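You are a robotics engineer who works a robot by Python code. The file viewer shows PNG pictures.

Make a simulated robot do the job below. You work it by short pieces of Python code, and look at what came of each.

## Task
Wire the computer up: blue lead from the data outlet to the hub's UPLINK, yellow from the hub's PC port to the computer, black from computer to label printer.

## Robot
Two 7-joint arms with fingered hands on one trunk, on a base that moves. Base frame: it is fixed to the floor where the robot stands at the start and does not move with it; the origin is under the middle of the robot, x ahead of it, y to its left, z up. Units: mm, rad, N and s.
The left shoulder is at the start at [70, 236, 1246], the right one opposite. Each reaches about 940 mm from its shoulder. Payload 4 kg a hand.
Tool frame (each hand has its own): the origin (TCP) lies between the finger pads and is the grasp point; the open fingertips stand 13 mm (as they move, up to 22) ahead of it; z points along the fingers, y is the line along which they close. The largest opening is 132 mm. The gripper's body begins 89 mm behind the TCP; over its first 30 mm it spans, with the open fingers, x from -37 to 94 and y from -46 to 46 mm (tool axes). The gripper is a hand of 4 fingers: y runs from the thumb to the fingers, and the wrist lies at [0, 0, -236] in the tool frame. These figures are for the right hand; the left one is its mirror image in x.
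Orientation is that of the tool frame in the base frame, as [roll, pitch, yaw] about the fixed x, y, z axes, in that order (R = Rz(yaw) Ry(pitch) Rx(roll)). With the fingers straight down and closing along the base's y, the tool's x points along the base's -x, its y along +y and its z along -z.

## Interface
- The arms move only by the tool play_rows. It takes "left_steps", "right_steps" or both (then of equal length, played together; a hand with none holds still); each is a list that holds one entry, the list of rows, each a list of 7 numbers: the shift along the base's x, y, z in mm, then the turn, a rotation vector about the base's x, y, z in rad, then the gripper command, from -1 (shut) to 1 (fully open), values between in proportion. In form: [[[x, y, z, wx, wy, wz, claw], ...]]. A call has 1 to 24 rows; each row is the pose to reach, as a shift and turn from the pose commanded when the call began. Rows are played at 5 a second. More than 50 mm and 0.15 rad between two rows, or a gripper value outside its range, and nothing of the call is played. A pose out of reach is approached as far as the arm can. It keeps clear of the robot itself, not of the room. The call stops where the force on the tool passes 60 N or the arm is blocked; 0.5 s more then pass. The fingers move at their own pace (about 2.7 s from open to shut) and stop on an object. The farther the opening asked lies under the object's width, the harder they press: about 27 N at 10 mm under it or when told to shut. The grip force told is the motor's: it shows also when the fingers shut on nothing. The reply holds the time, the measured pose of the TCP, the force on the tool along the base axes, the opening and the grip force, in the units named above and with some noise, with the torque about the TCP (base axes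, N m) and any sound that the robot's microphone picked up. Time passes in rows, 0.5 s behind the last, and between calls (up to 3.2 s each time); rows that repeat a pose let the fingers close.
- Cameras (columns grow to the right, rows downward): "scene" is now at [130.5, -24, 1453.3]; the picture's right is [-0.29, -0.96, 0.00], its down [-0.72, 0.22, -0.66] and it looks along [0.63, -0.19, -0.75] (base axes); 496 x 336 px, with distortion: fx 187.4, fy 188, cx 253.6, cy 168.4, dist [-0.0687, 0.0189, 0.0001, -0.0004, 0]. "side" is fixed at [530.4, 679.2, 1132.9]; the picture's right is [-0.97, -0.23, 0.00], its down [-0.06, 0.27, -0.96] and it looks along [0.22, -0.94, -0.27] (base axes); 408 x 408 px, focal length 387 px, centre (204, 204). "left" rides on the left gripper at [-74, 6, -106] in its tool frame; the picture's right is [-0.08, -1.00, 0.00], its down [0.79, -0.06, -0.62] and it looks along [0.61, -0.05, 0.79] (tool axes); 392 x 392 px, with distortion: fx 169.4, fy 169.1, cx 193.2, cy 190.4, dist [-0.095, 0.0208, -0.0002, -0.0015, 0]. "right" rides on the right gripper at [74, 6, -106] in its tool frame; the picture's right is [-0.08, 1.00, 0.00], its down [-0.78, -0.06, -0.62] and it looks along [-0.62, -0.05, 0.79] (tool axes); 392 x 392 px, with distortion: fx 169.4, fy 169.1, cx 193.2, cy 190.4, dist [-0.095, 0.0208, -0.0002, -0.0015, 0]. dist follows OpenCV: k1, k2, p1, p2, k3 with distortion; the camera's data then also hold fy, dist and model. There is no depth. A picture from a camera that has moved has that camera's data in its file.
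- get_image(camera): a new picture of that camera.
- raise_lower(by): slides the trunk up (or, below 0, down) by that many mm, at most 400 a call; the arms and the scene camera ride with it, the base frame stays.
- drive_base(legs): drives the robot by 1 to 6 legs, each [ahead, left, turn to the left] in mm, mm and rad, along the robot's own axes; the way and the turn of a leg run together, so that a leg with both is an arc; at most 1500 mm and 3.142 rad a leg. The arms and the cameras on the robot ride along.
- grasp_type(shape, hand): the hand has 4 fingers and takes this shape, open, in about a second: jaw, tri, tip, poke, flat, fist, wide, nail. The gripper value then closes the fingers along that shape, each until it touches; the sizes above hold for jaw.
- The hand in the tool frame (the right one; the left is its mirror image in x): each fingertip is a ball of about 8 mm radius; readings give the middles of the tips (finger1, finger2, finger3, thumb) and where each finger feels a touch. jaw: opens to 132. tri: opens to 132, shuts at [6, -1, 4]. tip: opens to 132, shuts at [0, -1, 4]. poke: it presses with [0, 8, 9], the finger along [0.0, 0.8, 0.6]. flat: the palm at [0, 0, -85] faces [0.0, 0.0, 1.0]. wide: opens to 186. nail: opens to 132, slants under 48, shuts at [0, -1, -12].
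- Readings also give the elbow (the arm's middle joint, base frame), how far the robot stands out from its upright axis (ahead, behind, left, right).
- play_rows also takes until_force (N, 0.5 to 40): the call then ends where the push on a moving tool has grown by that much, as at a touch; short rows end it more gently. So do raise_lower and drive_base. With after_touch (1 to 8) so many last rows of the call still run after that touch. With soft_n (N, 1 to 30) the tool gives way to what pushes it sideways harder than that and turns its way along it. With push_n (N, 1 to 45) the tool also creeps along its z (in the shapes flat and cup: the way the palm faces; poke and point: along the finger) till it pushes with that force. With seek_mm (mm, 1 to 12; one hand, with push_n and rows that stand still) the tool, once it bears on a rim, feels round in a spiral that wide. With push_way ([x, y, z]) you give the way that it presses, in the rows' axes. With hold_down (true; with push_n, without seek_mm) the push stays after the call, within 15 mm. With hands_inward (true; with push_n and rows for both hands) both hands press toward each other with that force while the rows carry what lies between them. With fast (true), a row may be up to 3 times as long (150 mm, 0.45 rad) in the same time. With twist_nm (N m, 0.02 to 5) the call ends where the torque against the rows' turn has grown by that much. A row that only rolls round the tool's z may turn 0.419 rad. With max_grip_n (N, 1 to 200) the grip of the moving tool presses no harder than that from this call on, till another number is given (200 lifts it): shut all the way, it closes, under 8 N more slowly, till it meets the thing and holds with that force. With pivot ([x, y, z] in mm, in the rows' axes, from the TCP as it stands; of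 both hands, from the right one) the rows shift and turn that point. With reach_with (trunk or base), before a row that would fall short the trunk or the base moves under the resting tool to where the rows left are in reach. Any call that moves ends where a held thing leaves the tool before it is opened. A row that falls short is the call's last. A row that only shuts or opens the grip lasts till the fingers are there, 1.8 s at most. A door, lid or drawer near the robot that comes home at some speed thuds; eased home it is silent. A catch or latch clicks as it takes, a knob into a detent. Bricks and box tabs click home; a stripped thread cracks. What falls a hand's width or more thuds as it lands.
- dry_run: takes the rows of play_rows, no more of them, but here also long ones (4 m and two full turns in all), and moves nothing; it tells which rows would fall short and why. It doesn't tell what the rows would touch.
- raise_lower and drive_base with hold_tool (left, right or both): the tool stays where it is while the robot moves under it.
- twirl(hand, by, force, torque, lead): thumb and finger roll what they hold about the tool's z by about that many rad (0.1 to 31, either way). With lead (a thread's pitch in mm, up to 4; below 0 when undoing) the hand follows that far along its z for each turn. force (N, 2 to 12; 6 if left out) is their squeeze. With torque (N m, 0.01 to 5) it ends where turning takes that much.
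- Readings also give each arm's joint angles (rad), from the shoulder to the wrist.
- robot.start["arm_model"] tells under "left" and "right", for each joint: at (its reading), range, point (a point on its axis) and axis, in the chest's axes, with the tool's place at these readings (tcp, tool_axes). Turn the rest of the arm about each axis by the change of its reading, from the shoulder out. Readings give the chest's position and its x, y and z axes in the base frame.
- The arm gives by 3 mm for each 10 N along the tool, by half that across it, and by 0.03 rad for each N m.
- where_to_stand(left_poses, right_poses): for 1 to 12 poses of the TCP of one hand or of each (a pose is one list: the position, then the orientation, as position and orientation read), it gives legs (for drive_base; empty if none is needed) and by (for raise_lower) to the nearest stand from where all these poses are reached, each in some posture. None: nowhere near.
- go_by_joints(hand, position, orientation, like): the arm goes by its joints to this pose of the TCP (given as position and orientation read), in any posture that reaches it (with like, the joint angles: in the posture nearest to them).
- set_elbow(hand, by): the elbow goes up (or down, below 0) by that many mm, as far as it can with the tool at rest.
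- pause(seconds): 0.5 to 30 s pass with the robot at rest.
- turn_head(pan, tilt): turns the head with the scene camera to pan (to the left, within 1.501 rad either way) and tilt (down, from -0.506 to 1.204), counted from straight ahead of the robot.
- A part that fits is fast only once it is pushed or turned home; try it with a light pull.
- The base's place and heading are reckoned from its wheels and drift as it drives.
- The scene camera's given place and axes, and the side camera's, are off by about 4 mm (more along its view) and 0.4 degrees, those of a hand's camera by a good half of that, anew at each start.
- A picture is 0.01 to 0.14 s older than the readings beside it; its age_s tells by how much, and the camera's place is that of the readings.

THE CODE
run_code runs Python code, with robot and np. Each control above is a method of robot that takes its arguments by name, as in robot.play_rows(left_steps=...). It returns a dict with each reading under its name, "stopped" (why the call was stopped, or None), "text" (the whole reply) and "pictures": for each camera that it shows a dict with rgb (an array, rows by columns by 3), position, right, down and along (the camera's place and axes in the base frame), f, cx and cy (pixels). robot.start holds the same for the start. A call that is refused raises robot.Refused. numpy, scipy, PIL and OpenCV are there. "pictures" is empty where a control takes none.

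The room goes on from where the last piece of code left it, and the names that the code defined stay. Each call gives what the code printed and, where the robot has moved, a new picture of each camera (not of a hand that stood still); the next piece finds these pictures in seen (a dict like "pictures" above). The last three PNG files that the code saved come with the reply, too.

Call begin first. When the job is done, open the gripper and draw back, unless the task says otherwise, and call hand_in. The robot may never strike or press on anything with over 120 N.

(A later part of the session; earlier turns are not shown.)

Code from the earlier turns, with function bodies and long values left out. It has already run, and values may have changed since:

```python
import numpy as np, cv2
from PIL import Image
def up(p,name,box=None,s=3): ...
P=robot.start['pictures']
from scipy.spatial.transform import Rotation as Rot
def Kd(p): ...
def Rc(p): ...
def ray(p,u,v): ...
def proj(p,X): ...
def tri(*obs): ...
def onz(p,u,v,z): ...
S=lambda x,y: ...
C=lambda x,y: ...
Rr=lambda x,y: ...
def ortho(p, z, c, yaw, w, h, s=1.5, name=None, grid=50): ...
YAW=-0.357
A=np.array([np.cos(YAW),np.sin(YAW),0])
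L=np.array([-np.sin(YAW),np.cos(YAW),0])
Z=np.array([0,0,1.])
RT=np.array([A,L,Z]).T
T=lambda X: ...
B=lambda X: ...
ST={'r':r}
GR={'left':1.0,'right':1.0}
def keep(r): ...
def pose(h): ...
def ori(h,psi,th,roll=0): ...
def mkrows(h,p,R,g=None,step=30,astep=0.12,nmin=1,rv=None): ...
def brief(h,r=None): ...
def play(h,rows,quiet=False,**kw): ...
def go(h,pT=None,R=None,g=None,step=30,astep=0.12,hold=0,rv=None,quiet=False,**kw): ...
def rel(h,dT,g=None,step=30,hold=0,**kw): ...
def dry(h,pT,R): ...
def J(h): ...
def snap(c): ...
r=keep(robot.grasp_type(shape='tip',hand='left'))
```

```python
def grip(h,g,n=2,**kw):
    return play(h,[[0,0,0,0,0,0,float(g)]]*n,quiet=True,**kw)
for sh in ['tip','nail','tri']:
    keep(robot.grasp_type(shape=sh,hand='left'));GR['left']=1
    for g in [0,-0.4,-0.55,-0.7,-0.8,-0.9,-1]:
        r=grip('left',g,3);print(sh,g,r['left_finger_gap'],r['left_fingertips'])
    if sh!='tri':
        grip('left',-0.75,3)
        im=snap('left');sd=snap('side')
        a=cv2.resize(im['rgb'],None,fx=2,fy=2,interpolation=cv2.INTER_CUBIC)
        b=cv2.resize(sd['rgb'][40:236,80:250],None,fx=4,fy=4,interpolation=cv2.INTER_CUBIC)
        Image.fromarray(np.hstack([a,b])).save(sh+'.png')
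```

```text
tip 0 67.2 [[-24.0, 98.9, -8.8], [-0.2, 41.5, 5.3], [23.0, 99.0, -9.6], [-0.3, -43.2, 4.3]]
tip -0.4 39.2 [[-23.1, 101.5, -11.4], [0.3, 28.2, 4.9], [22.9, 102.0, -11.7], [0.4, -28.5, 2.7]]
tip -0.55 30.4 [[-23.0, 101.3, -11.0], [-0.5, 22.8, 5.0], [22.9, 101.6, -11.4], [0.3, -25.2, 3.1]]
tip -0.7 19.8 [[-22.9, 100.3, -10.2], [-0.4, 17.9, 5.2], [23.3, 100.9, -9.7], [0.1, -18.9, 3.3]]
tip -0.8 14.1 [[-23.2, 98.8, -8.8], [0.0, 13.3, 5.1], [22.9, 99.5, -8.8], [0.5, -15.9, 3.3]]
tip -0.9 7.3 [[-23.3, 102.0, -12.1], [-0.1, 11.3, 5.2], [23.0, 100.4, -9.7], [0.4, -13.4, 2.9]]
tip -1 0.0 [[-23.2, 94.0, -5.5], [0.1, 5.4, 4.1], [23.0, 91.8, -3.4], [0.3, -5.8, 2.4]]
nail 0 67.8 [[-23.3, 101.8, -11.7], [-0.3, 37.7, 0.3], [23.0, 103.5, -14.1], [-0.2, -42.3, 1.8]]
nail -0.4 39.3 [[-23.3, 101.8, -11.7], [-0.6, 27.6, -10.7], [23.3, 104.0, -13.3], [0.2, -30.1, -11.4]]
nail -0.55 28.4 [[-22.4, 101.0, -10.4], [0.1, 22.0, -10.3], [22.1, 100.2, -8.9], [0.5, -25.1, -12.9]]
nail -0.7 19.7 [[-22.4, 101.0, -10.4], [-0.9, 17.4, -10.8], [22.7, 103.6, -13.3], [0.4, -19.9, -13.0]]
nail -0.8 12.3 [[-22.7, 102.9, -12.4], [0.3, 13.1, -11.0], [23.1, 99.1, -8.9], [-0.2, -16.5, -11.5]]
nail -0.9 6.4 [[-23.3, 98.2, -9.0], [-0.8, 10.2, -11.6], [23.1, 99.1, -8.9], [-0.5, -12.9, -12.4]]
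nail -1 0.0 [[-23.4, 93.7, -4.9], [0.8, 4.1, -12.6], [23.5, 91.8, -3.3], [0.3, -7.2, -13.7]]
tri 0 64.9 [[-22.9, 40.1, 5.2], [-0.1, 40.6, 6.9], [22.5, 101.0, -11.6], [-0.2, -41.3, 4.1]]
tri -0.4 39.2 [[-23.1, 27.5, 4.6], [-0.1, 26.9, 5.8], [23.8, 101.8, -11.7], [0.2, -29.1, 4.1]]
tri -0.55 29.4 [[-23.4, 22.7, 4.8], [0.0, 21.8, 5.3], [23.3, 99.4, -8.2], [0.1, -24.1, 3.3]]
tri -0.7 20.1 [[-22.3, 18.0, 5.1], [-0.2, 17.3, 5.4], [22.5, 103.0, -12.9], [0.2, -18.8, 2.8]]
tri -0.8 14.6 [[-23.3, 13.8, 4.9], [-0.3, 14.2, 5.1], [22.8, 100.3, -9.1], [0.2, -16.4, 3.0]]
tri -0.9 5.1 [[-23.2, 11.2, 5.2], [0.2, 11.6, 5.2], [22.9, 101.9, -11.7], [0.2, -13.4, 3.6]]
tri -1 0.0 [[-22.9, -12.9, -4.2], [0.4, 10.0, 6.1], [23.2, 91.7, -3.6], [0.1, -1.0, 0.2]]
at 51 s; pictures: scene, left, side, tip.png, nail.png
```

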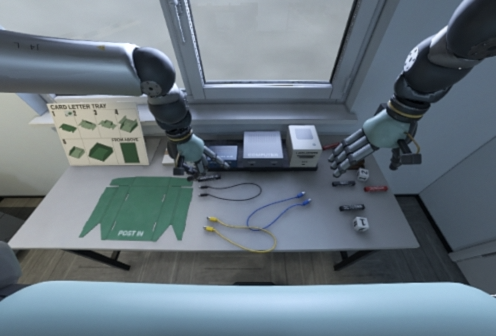

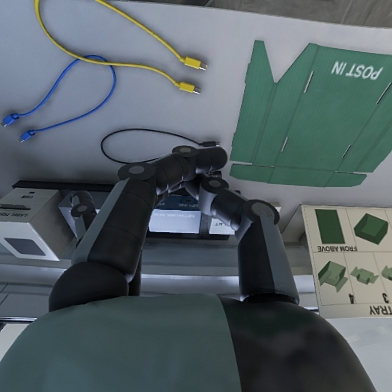

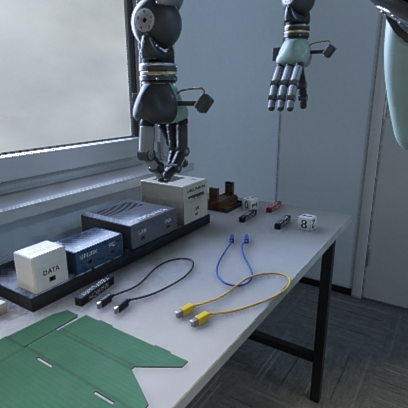

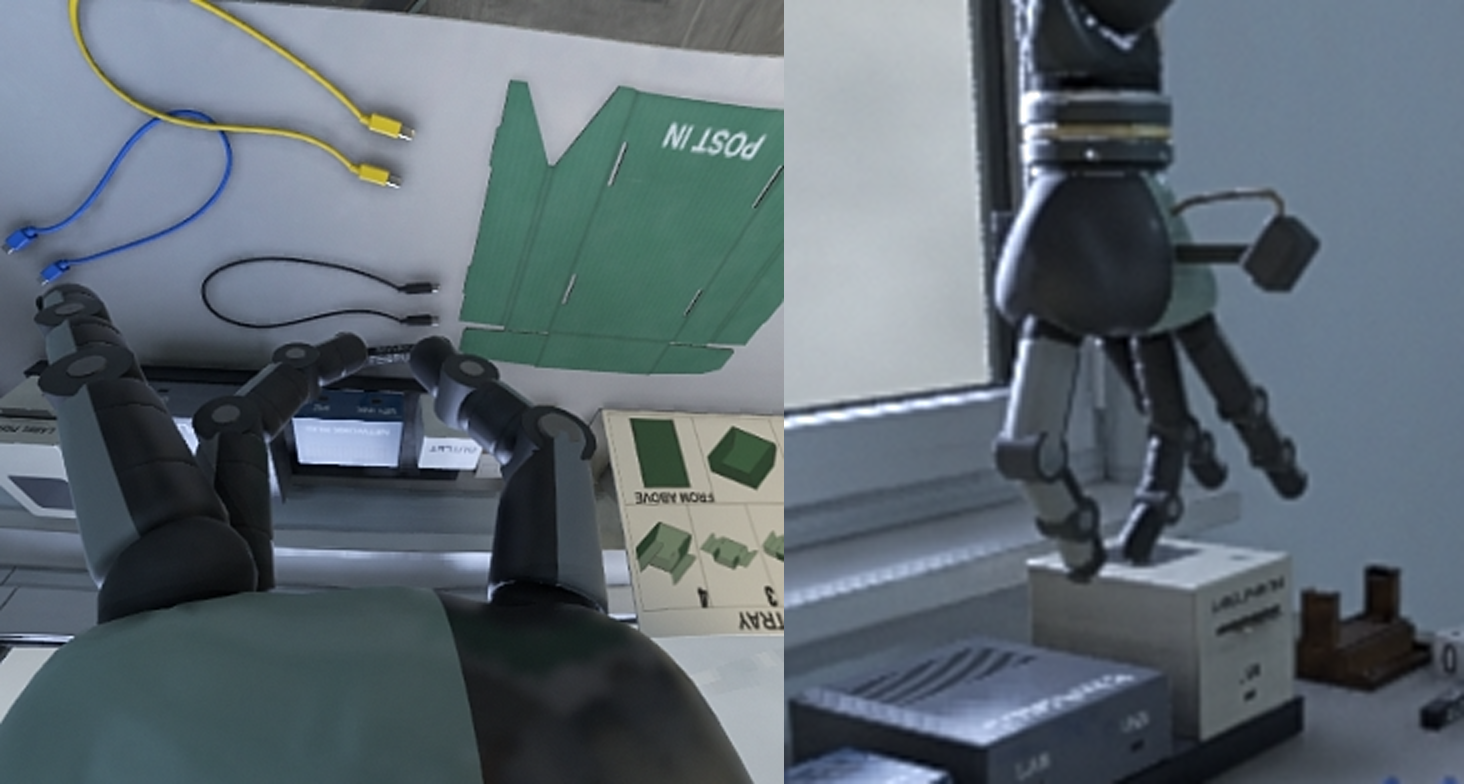

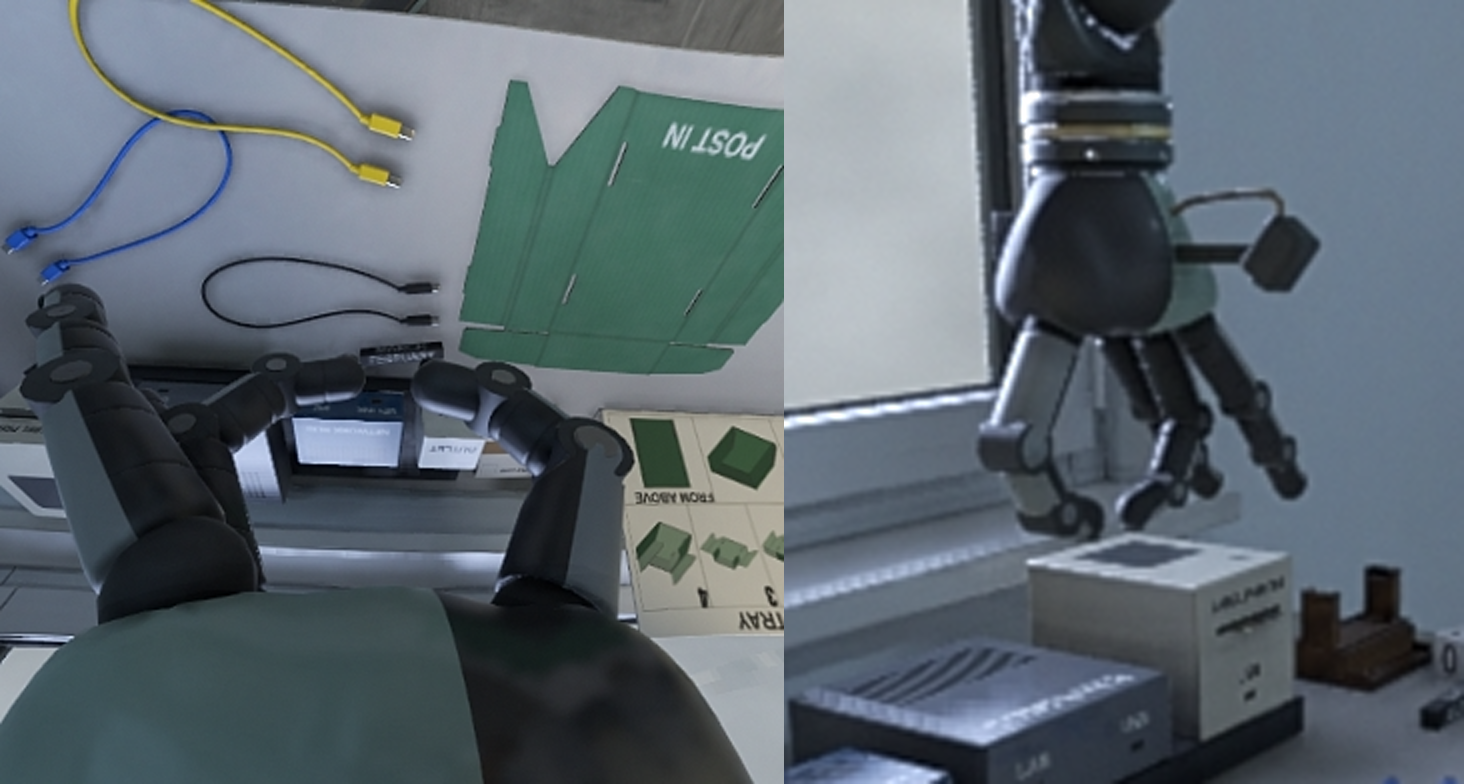

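```python
grip('left',1,3)
keep(robot.grasp_type(shape='tip',hand='left'));GR['left']=1
go('right',[520,-260,1080],ori('right',0,0))
V={}
def flip(p,box=None,s=3):
    im=p['rgb']
    if box: im=im[box[1]:box[3],box[0]:box[2]]
    return cv2.resize(im,None,fx=s,fy=s,interpolation=cv2.INTER_CUBIC)[::-1,::-1].copy()
def save(n,*ims):
    h=max(i.shape[0] for i in ims)
    Image.fromarray(np.hstack([np.pad(i,((0,h-i.shape[0]),(0,4),(0,0))) for i in ims])).save(n)
go('left',[780,370,870],ori('left',0,0.5),g=0.4,hold=2);J('left');V['a']=snap('left')
go('left',[780,210,870],ori('left',0,0.5),hold=2);J('left');V['b']=snap('left')
go('left',[780,20,870],ori('left',0,0.5),hold=2);J('left');V['c']=snap('left')
for k in 'abc': save(k+'.png',flip(V[k],(0,0,392,300)))
```

```text
right T [ 517.78 -259.62 1081.2 ] psi -0.002 th -0.001 roll 0.001 F [ 0.16 -0.15 -0.4 ] gap 131.7 grip 0.0 stop None t 56.0
    ["right joints allow a turn about the tool's z of: [2.094, -3.665]"]
left T [778.39 368.24 870.8 ] psi 0.001 th 0.503 roll -0.007 F [-0.21 -0.29  0.6 ] gap 93.2 grip 0.1 stop None t 57.9
    ["left joints allow a turn about the tool's z of: [4.189, -1.92]"]
left [1.784, 0.773, -2.173, 2.061, -0.901, -0.536, 1.166] elbow [ 554.5   619.11 1283.9 ]
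left T [778.52 211.07 868.8 ] psi 0.004 th 0.499 roll -0.000 F [ 0.26 -0.12 -0.3 ] gap 93.3 grip 0.1 stop None t 59.8
    ["left joints allow a turn about the tool's z of: [4.712, -1.571]"]
left [1.689, 0.298, -2.021, 1.887, -1.134, -0.518, 1.559] elbow [ 632.63  466.6  1273.5 ]
left T [782.76  19.15 869.1 ] psi -0.005 th 0.496 roll 0.002 F [-0.13  0.06  0.3 ] gap 93.3 grip 0.1 stop None t 62.5
    ["left joints allow a turn about the tool's z of: [1.745, -1.571]"]
left [1.6, -0.223, -1.93, 1.365, -1.23, -0.398, 1.599] elbow [ 627.19  286.02 1247.8 ]
at 63 s; pictures: scene, right, left, side, a.png, b.png, c.png
```

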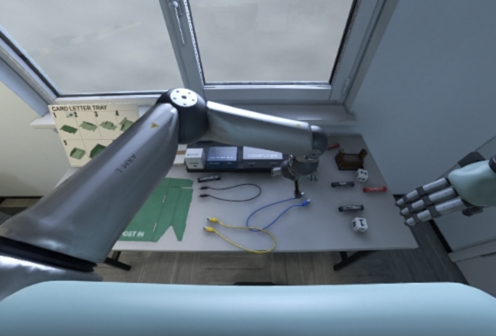

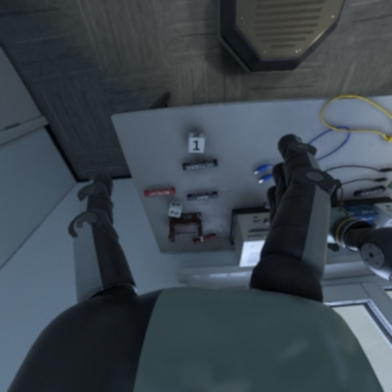

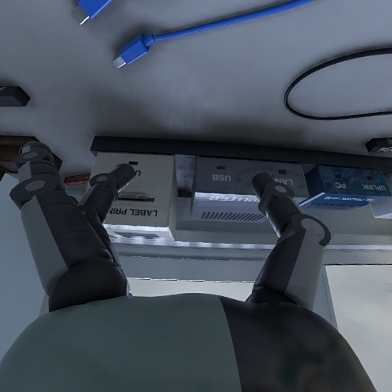

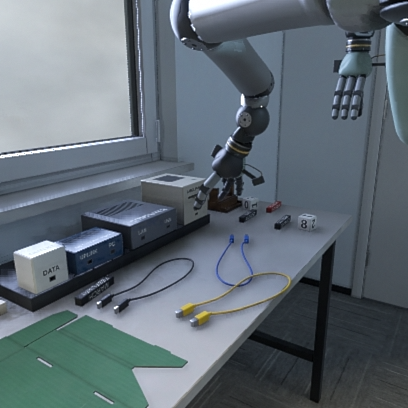

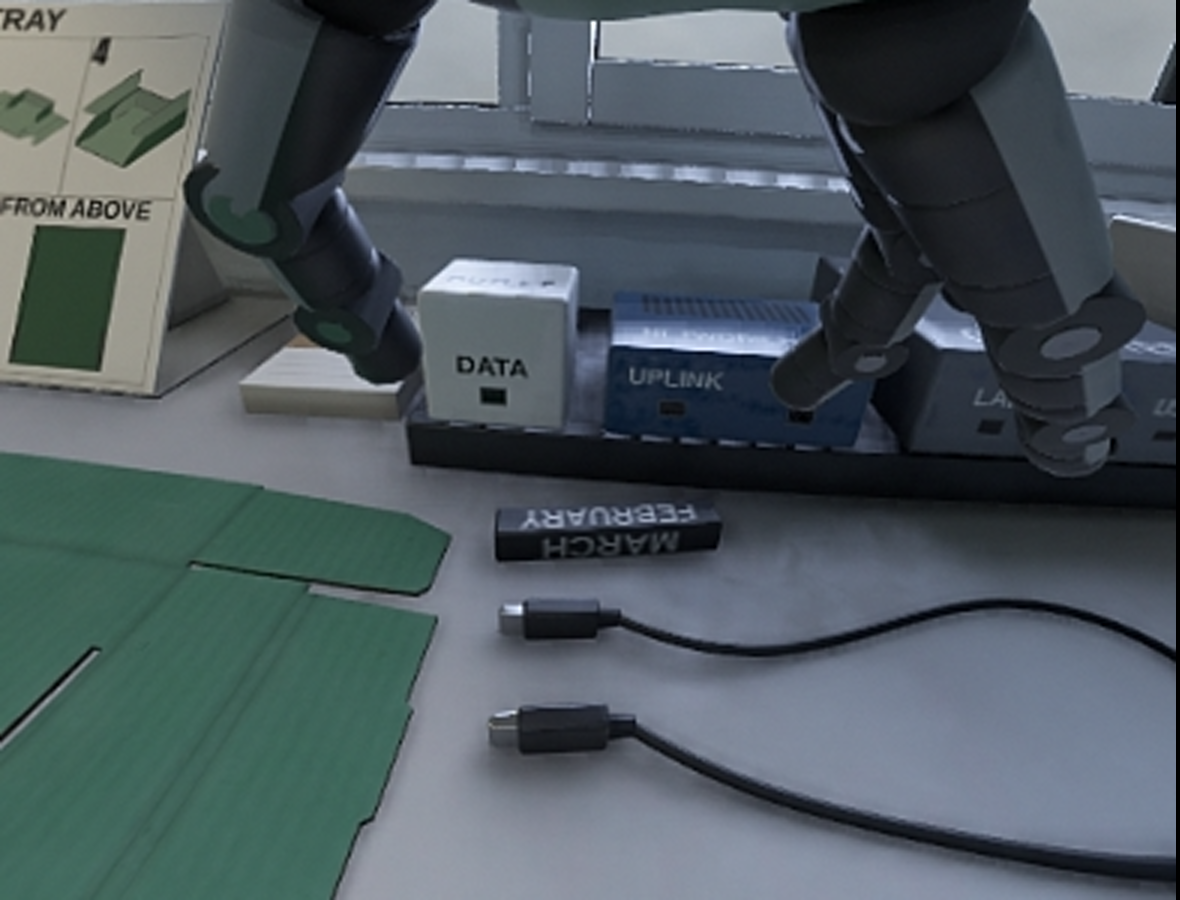

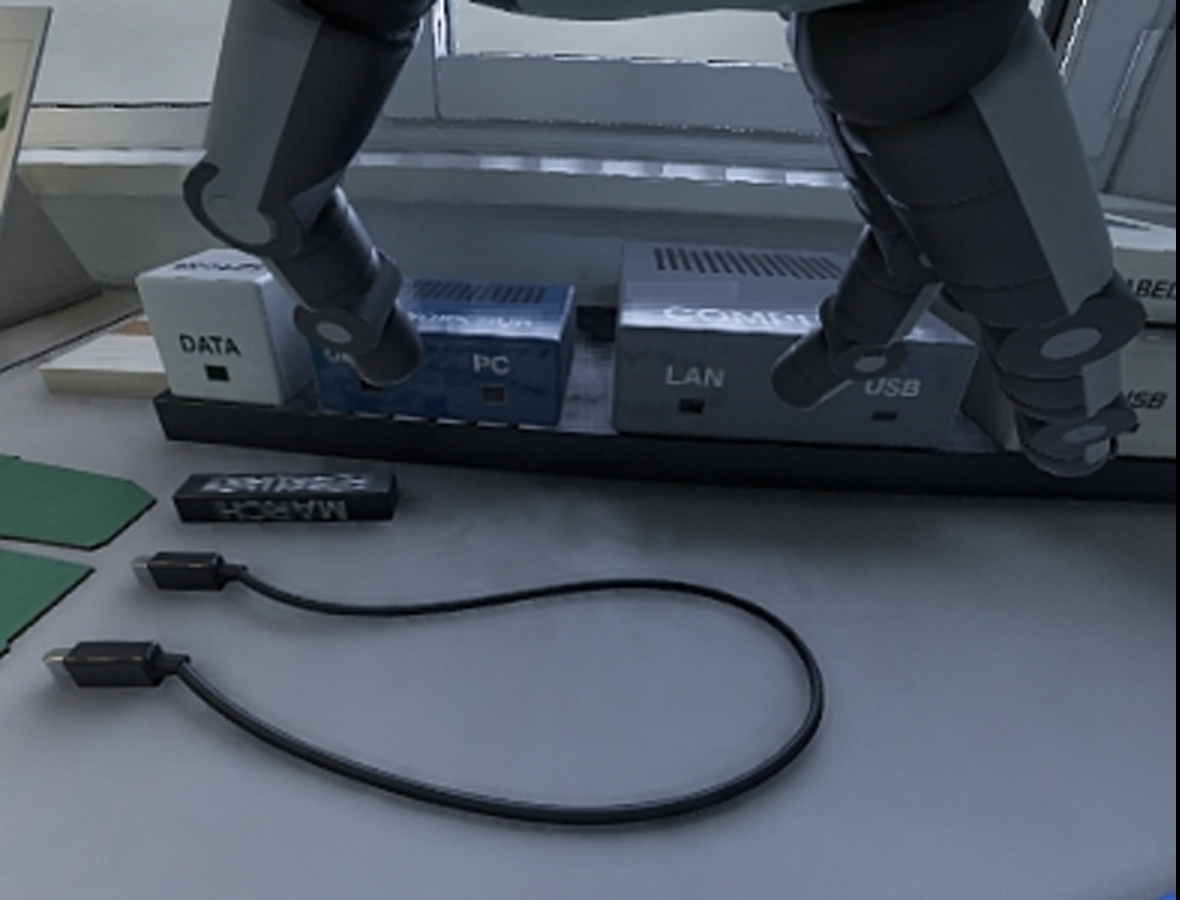

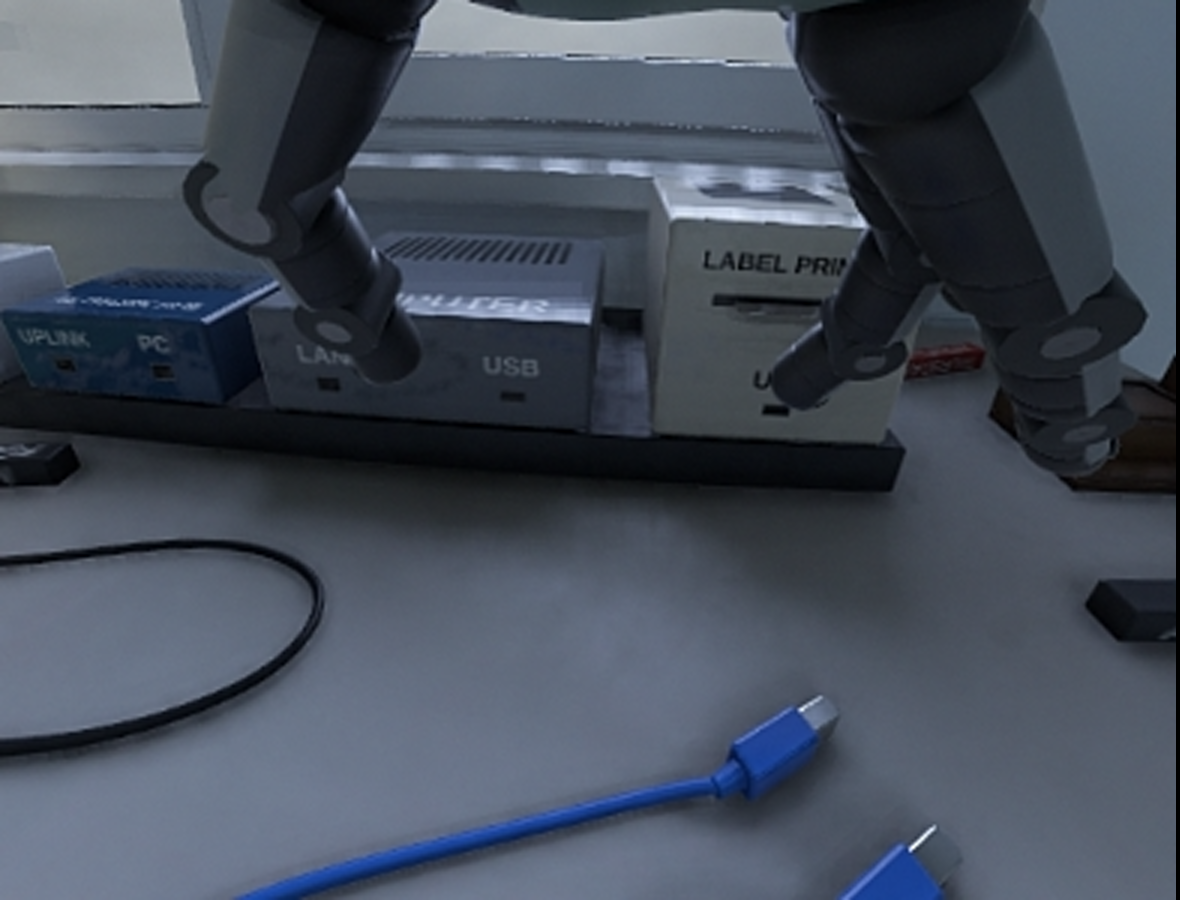

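```python
def goto(h,pT,R,tol=0.6,n=2,**kw):
    r=go(h,pT,R,hold=1,quiet=True,**kw)
    for i in range(n):
        if r['stopped']: break
        p,Rm=pose(h)
        e=np.linalg.norm(T(p)-np.array(pT)); ea=0 if R is None else Rot.from_matrix(R@Rm.T).magnitude()
        if e<tol and ea<0.005: break
        r=go(h,pT,R,hold=1,quiet=True,**kw)
    brief(h);return r
R5=ori('left',0,0.5)
for k,l,z in [('p1',-60,815),('p2',50,815),('p3',150,815),('p4',255,815),('p5',325,815),('p6',410,815)]:
    go('left',[825,l,z],R5,hold=3,quiet=True);brief('left');V[k]=snap('left')
save('a.png',*[flip(V[k],(130,130,270,240),5) for k in ['p6','p5']])
save('b.png',*[flip(V[k],(130,130,270,240),5) for k in ['p4','p3']])
save('c.png',*[flip(V[k],(130,130,270,240),5) for k in ['p2','p1']])
```

```text
left T [818.43 -47.59 825.3 ] psi -0.002 th 0.503 roll 0.002 F [-0.67  0.07 -0.4 ] gap 93.3 grip 0.1 stop None t 64.1
    ["left hand out of reach, approached as far as the arm can: row 4 (row 4: the arm would meet the robot's body; short by 17.0 mm and 0.0 rad)", "left joints allow a turn about the tool's z of: [4.014, -2.793]"]
left T [824.92  52.06 814.  ] psi -0.002 th 0.503 roll 0.001 F [ 0.26  0.74 -0.3 ] gap 93.3 grip 0.0 stop None t 65.9
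    ["left joints allow a turn about the tool's z of: [4.712, -4.363]"]
left T [823.69 150.65 816.  ] psi -0.003 th 0.503 roll 0.001 F [-0.48  0.14  0.1 ] gap 93.3 grip 0.1 stop None t 67.3
    ["left joints allow a turn about the tool's z of: [4.712, -5.061]"]
left T [825.44 252.69 815.3 ] psi 0.005 th 0.499 roll -0.001 F [-0.32 -0.01  0.6 ] gap 93.3 grip 0.0 stop None t 68.8
    ["left joints allow a turn about the tool's z of: [4.538, -5.411]"]
left T [825.31 325.44 815.2 ] psi 0.004 th 0.499 roll -0.003 F [-0.19  0.78  0.2 ] gap 93.3 grip 0.1 stop None t 70.7
    ["left joints allow a turn about the tool's z of: [4.363, -5.585]"]
left T [824.83 410.   813.7 ] psi -0.002 th 0.495 roll -0.002 F [0.52 0.62 0.  ] gap 93.3 grip 0.0 stop None t 72.0
    ["left joints allow a turn about the tool's z of: [4.014, -2.443]"]
at 72 s; pictures: scene, left, side, a.png, b.png, c.png
```

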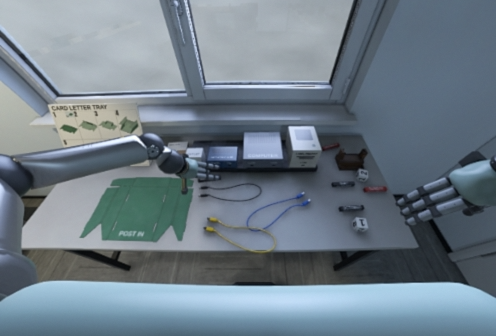

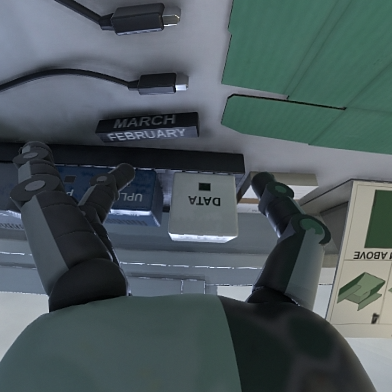

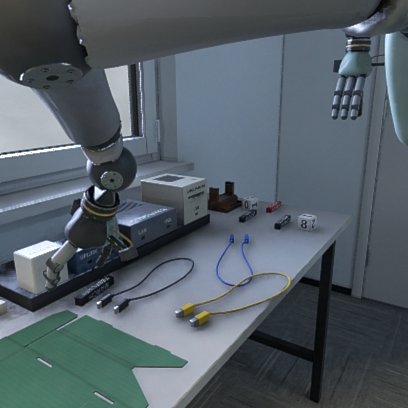

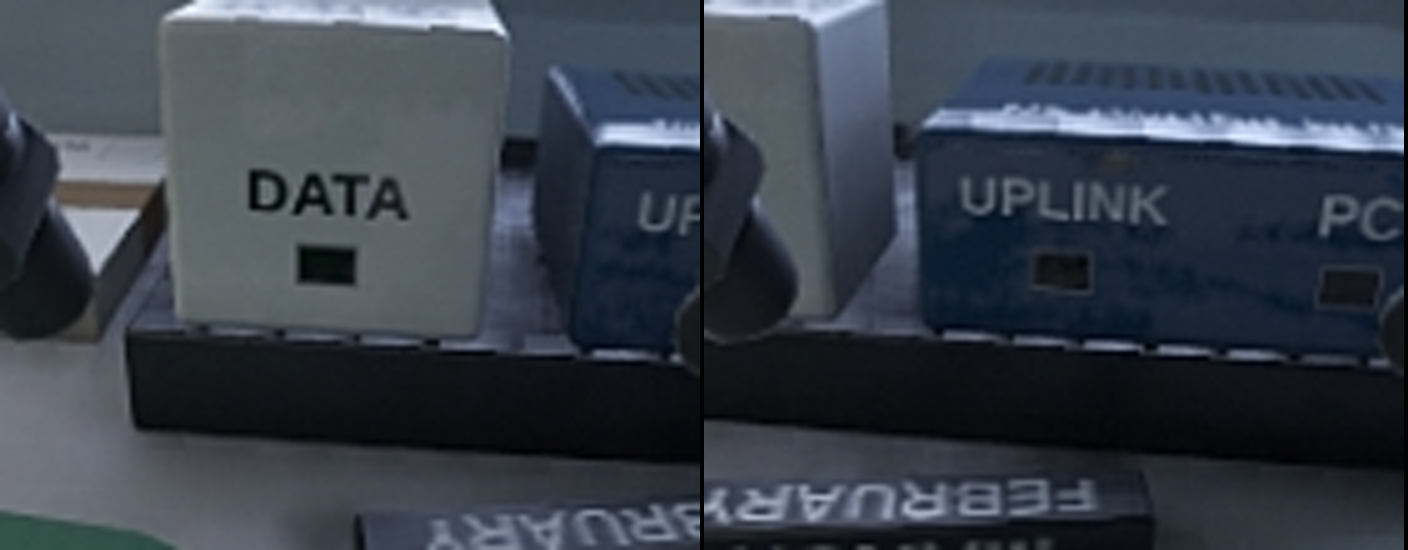

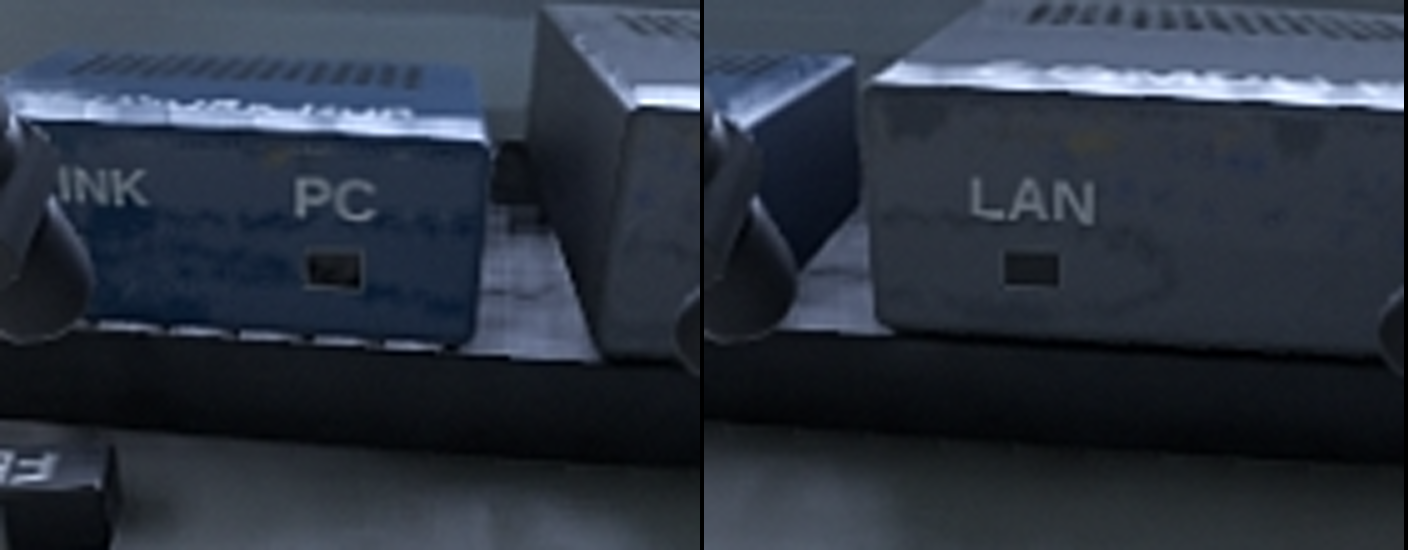

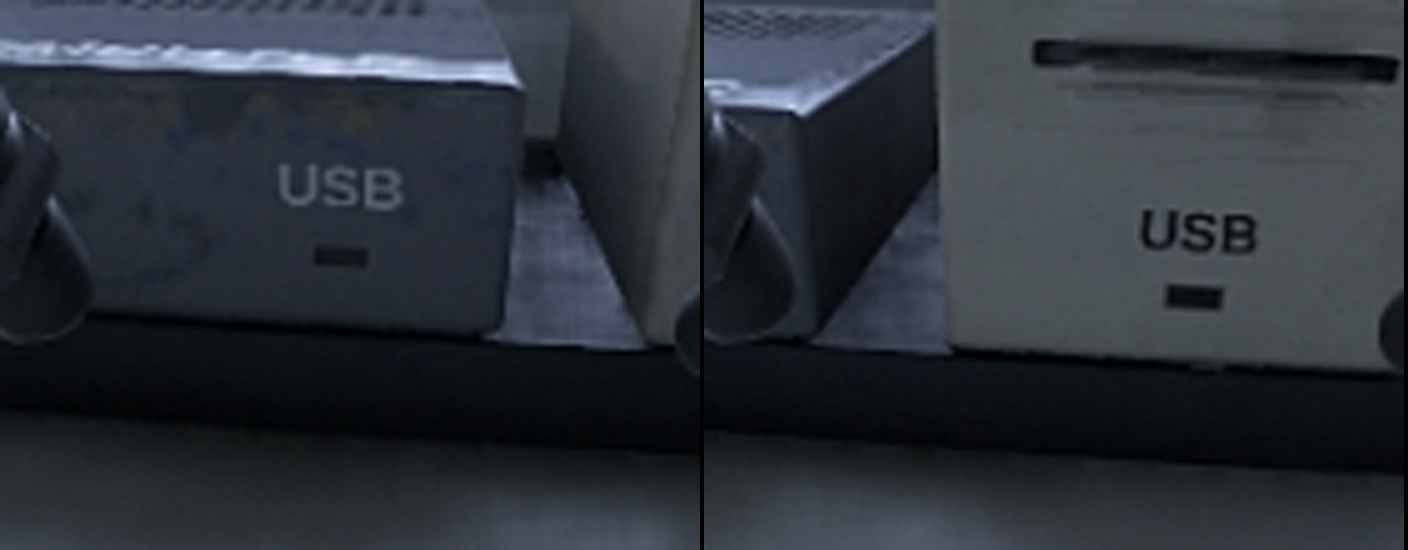

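```python
def F(k,x,y,box=(0,0,392,300),s=3):
    return (V[k],box[2]-(x+.5)/s-.5,box[3]-(y+.5)/s-.5)
bx=(130,130,270,240)
OBS=dict(
data=[F('a',493,396),F('b',217,373),F('p6',326,265,bx,5)],
up=[F('a',672,408),F('c',65,365),F('p5',1062-704,272,bx,5)],
pc=[F('b',493,394),F('c',163,372),F('p4',334,270,bx,5),F('p5',1349-704,288,bx,5)],
lan=[F('a',991,427),F('b',691,406),F('c',328,384),F('p3',1031-704,269,bx,5)],
usb=[F('b',884,416),F('c',513,397),F('p2',340,257,bx,5)],
prn=[F('c',775,410),F('p1',1194-704,297,bx,5)])
PORT={}
for k,o in OBS.items():
    X,e=tri(*o);PORT[k]=T(X);print(k,T(X),e)
for k,o in dict(k1f=[F('a',525,603),F('b',150,553)],k1r=[F('a',598,601),F('b',215,553)],k2f=[F('a',519,708),F('b',78,644)],k2r=[F('a',607,706),F('b',157,643)],
  traybl=[F('a',411,463),F('b',168,438)],traytl=[F('a',408,422),F('b',155,396)]).items():
    X,e=tri(*o);print(k,T(X),e)
def facade(p,a,l0,l1,z0,z1,s=6):
    uu,vv=np.meshgrid(np.arange(int((l0-l1)*s)),np.arange(int((z1-z0)*s)))
    X=a*A+(l0-uu/s)[...,None]*L+(z1-vv/s)[...,None]*Z
    m=proj(p,X.reshape(-1,3)).reshape(uu.shape+(2,)).astype(np.float32)
    return cv2.remap(p['rgb'],m[...,0],m[...,1],cv2.INTER_CUBIC)
save('a.png',flip(V['p6'],(90,0,250,150),7))
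```

```text
data [883.98 425.31 788.65] [0.94 0.85 1.38]
up [882.57 333.42 789.6 ] [0.99 0.87 1.22]
pc [883.3  267.02 789.8 ] [1.5  0.86 0.79 0.89]
lan [884.81 165.94 789.23] [1.3  1.64 1.22 0.46]
usb [883.74  65.86 790.64] [0.48 1.06 1.  ]
prn [897.38 -69.93 784.01] [0.89 0.89]
k1f [790.45 391.95 755.45] [0.14 0.14]
k1r [794.72 364.51 755.53] [0.1 0.1]
k2f [753.54 387.18 752.08] [0.53 0.53]
k2r [757.3  359.11 752.52] [0.16 0.16]
traybl [885.7  476.95 736.83] [0.37 0.37]
traytl [884.71 474.59 766.93] [0.5 0.5]
at 72 s; pictures: a.png
```

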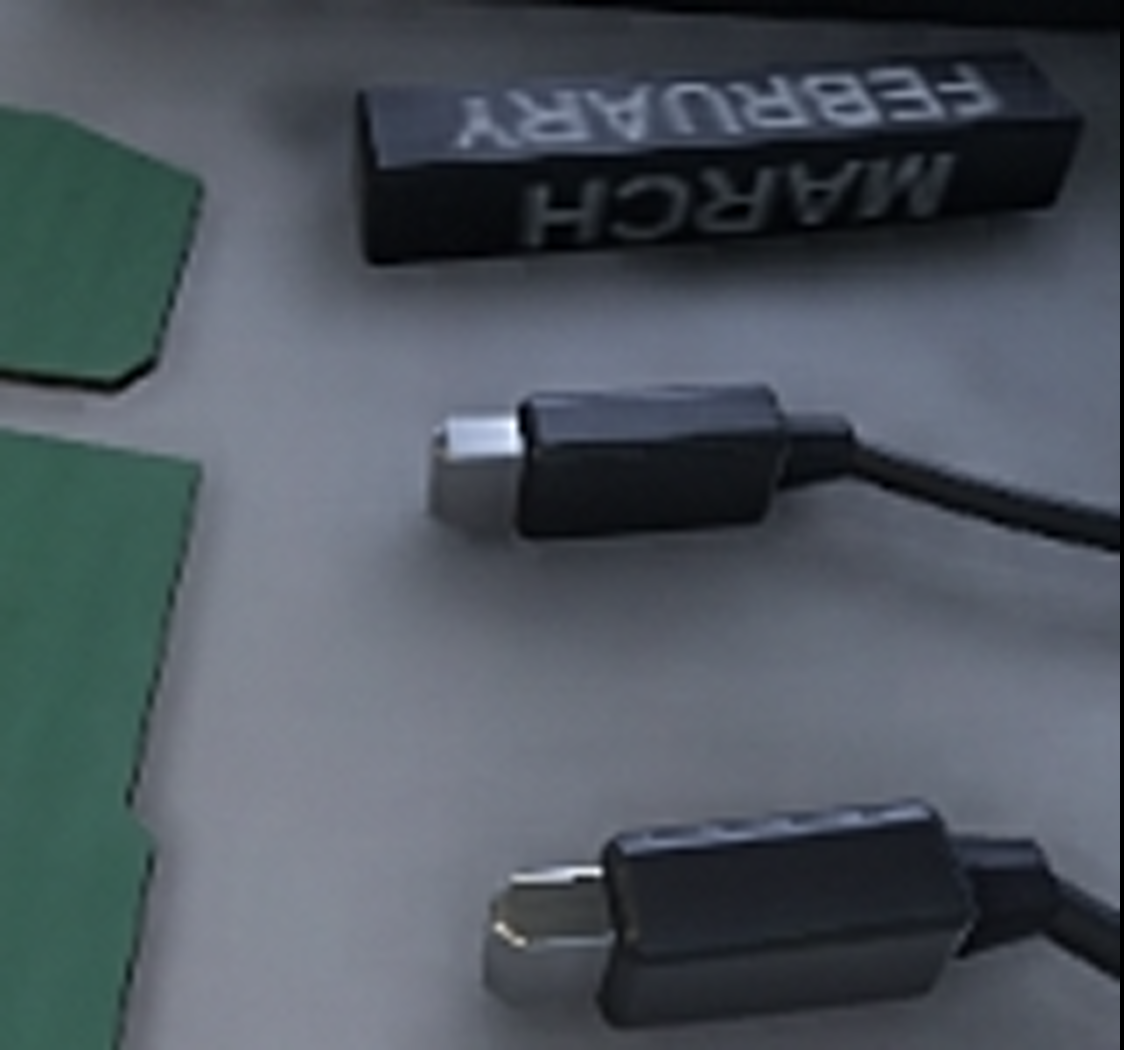

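```python
go('left',[770,400,860],R5,quiet=True)
go('left',[760,350,830],ori('left',-1.45,0.5),hold=1,quiet=True)
go('left',[770,350,785],ori('left',-1.45,0.5),hold=3);V['d']=snap('left')
go('left',[700,330,850],ori('left',-1.45,0.5),hold=3,quiet=True);V['e']=snap('left')
go('left',[630,300,790],ori('left',-1.6,0.5),hold=3);V['f']=snap('left');J('left')
save('a.png',flip(V['d'],(100,0,300,180),6))
save('b.png',flip(V['f'],(100,0,300,180),6))
save('c.png',flip(V['e']))
```

```text
left T [769.86 349.05 786.  ] psi -1.446 th 0.502 roll -0.004 F [ 0.21 -0.56 -0.1 ] gap 93.3 grip 0.1 stop None t 77.3
    ["left joints allow a turn about the tool's z of: [2.443, -4.014]"]
left T [629.57 298.53 791.6 ] psi -1.596 th 0.492 roll 0.003 F [-0.51  0.23 -0.1 ] gap 93.3 grip 0.0 stop None t 80.2
    ["left joints allow a turn about the tool's z of: [2.443, -3.84]"]
left [1.325, 0.991, -1.897, 2.016, -0.74, -0.04, -0.709] elbow [ 497.76  662.52 1189.9 ]
at 80 s; pictures: scene, left, side, a.png, b.png, c.png
```

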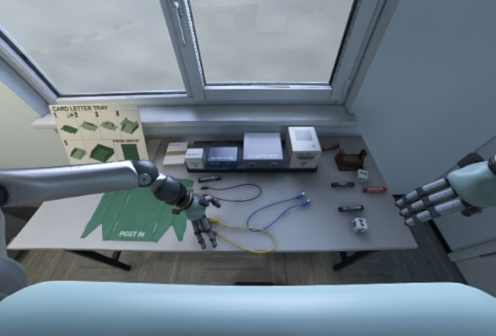

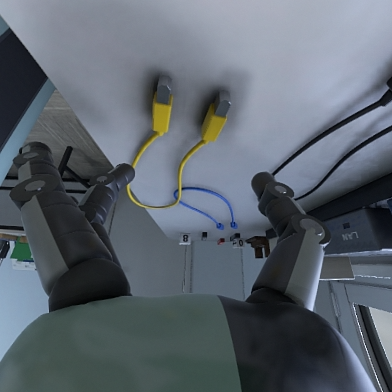

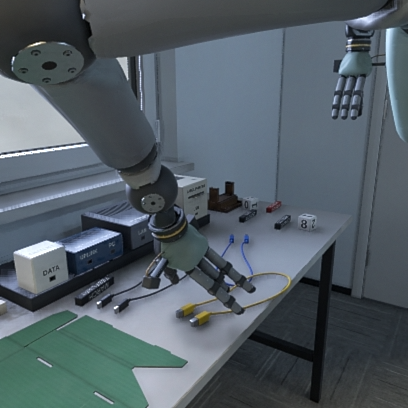

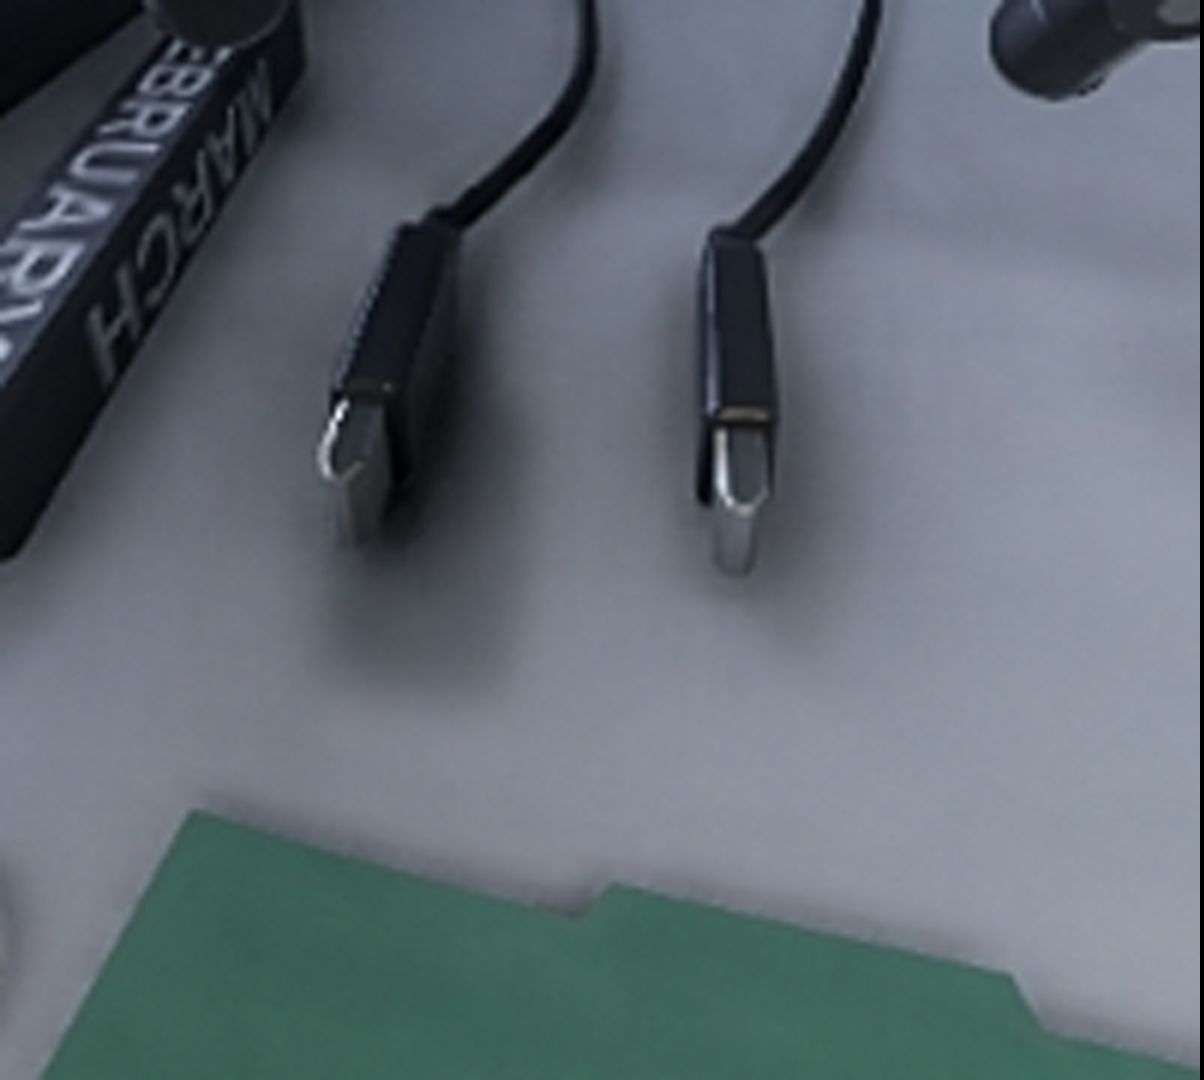

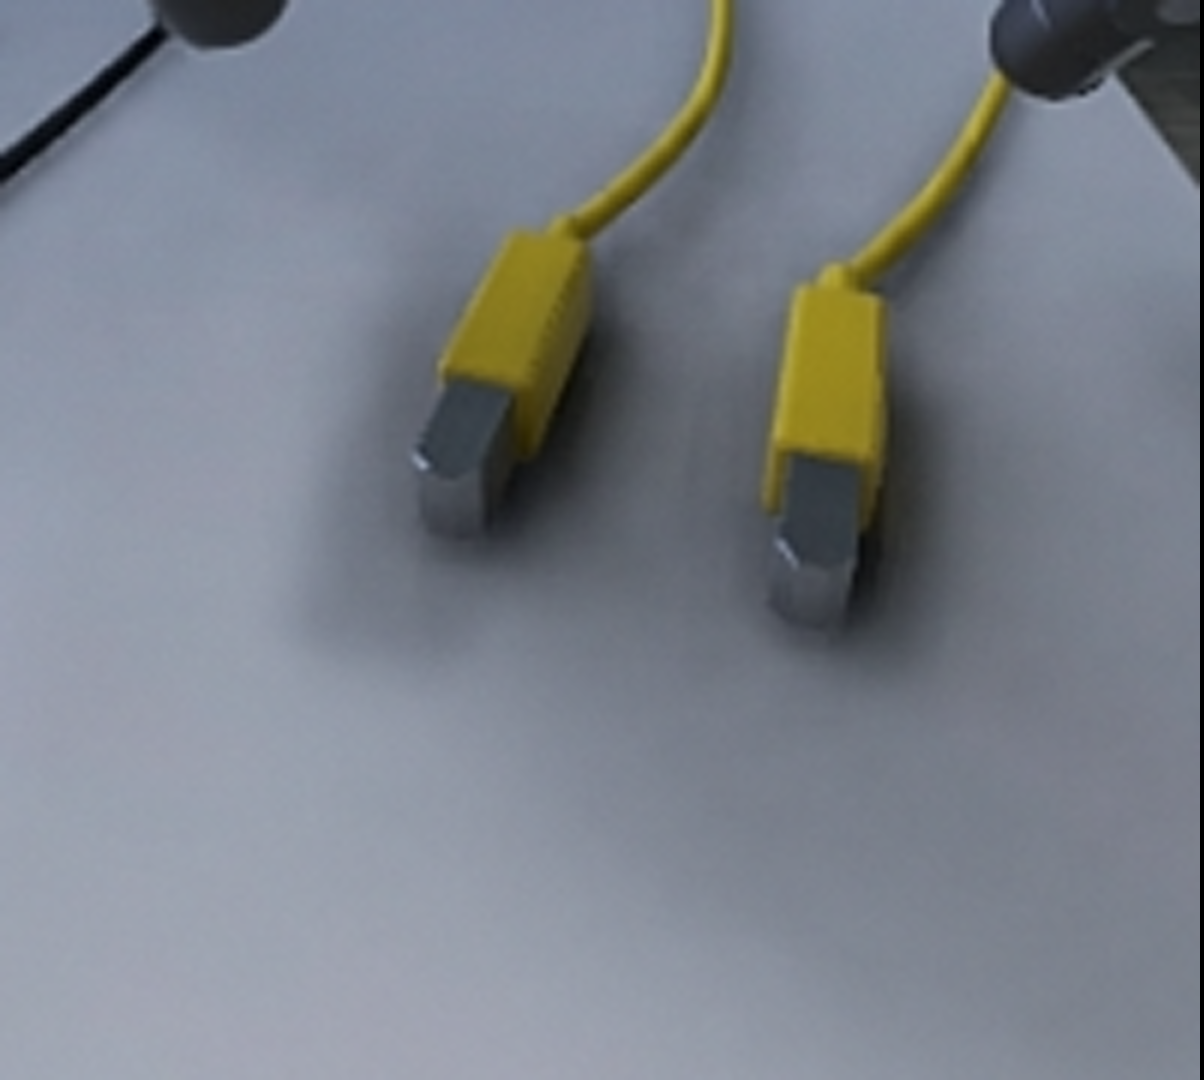

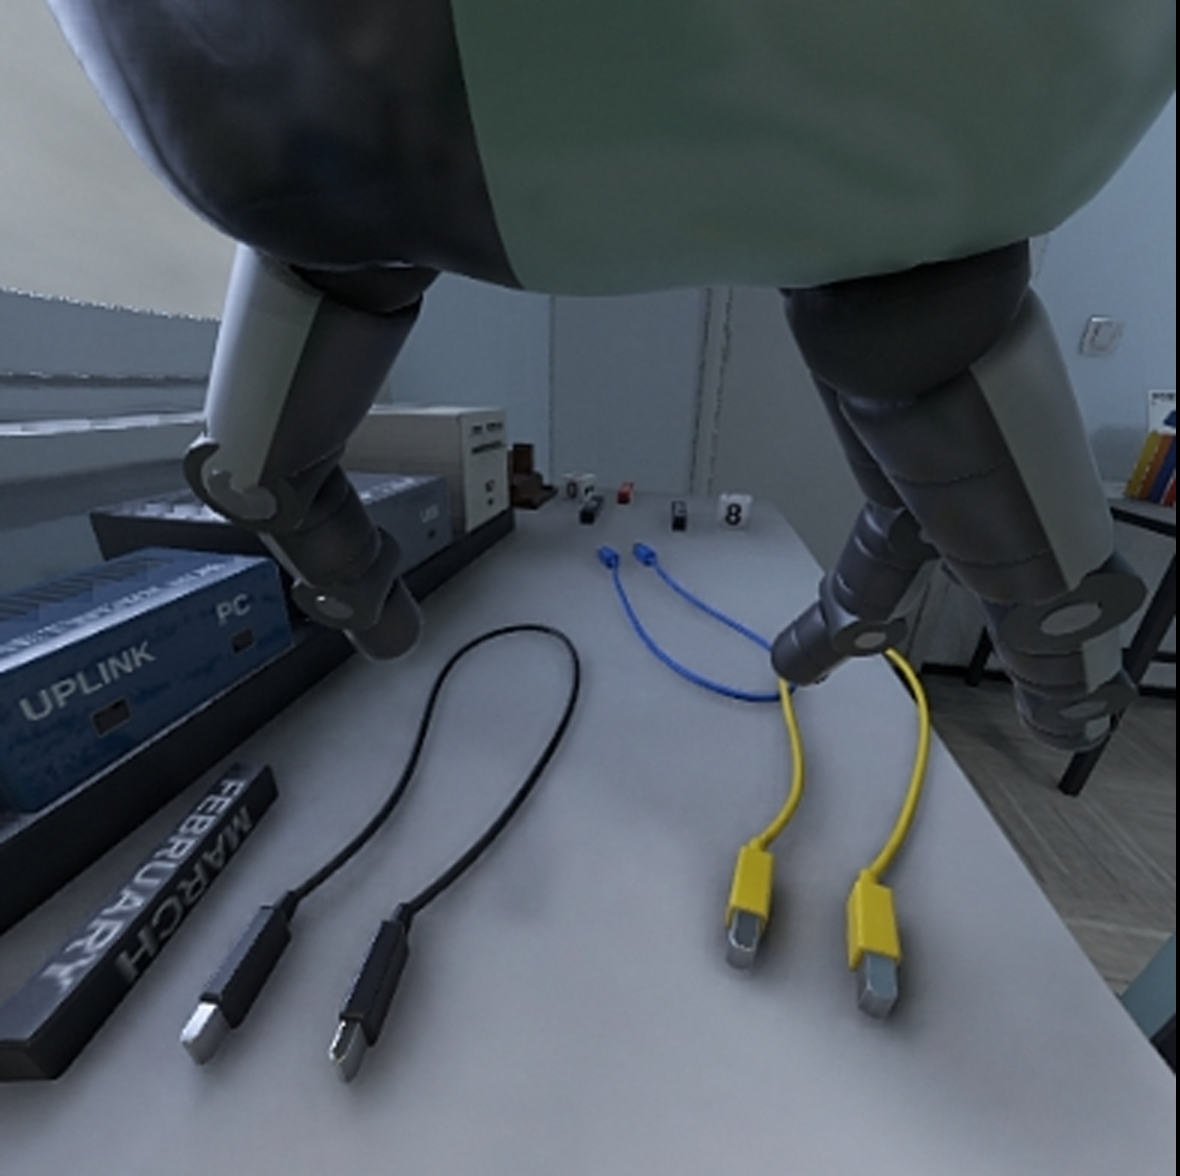

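```python
def handpts(h):
    P_=[([0,74,5],9),([0,-76,4],9),([23,101,-11],9),([-23,101,-11],9),([23,75,-45],13),([-23,75,-45],13),([0,15,5],8.5),([0,-15,4],8.5),([0,-55,-45],14),
        ([0,0,-115],48),([0,0,-180],40),([0,0,-236],55),([80,6,-106],24)]
    p=np.array([a for a,b in P_],float);rad=np.array([b for a,b in P_])
    if h=='left':p[:,0]*=-1
    return p,rad
def clear(h,pT,R):
    p,rad=handpts(h);X=np.array(pT)+T(p@R.T)
    dt=X[:,2]-rad-740
    top=np.where(X[:,1]<0,888,np.where(X[:,1]>380,850,840))
    dx=np.maximum(882-X[:,0],0);dz=np.maximum(X[:,2]-top,0)
    db=np.hypot(dx,dz)-rad
    return round(dt.min(),1),round(db.min(),1)
CV=[]
def view(h,pT,psi,th,roll=0,key=None,minc=20,**kw):
    R=ori(h,psi,th,roll);c=clear(h,pT,R)
    if min(c)<minc: print('skip',pT,c);return
    r=go(h,pT,R,hold=4,quiet=True,**kw);p=snap(h);p['hand']=h;p['tcp']=pose(h)
    if r['stopped'] or 'out of reach' in r['text']: brief(h)
    if key: V[key]=p
    else: CV.append(p)
    return p
go('left',[680,300,850],ori('left',-0.8,0.5),quiet=True,g=1)
view('left',[790,290,830],-0.7,0.5)
view('left',[780,330,840],-0.4,0.9)
view('left',[800,300,850],0,0.2)
view('left',[770,260,830],0.6,0.5)
view('left',[800,260,860],0.1,0.6,0.5)
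view('left',[800,260,870],0.0,0.6,-0.5)
view('left',[825,210,810],0.0,0.85)
view('left',[800,150,830],-0.6,0.6)
view('left',[790,120,830],0.4,0.6)
view('left',[720,20,830],-1.1,0.5,key='g')
view('left',[740,-40,790],-1.1,0.5,key='h')
view('left',[790,-40,790],-0.3,0.5,key='i')
J('left')
save('a.png',flip(V['h'],(100,0,300,200),6))
save('b.png',flip(V['i'],(60,0,300,200),5))
save('c.png',np.vstack([np.hstack([flip(p,(0,60,392,300),1) for p in CV[i:i+3]]) for i in (0,3,6) if len(CV)>=i+3]))
```

```text
left [1.417, -0.288, -1.99, 1.129, -0.949, -0.436, 1.105] elbow [ 611.83  264.81 1184.4 ]
at 109 s; pictures: scene, left, side, a.png, b.png, c.png
```

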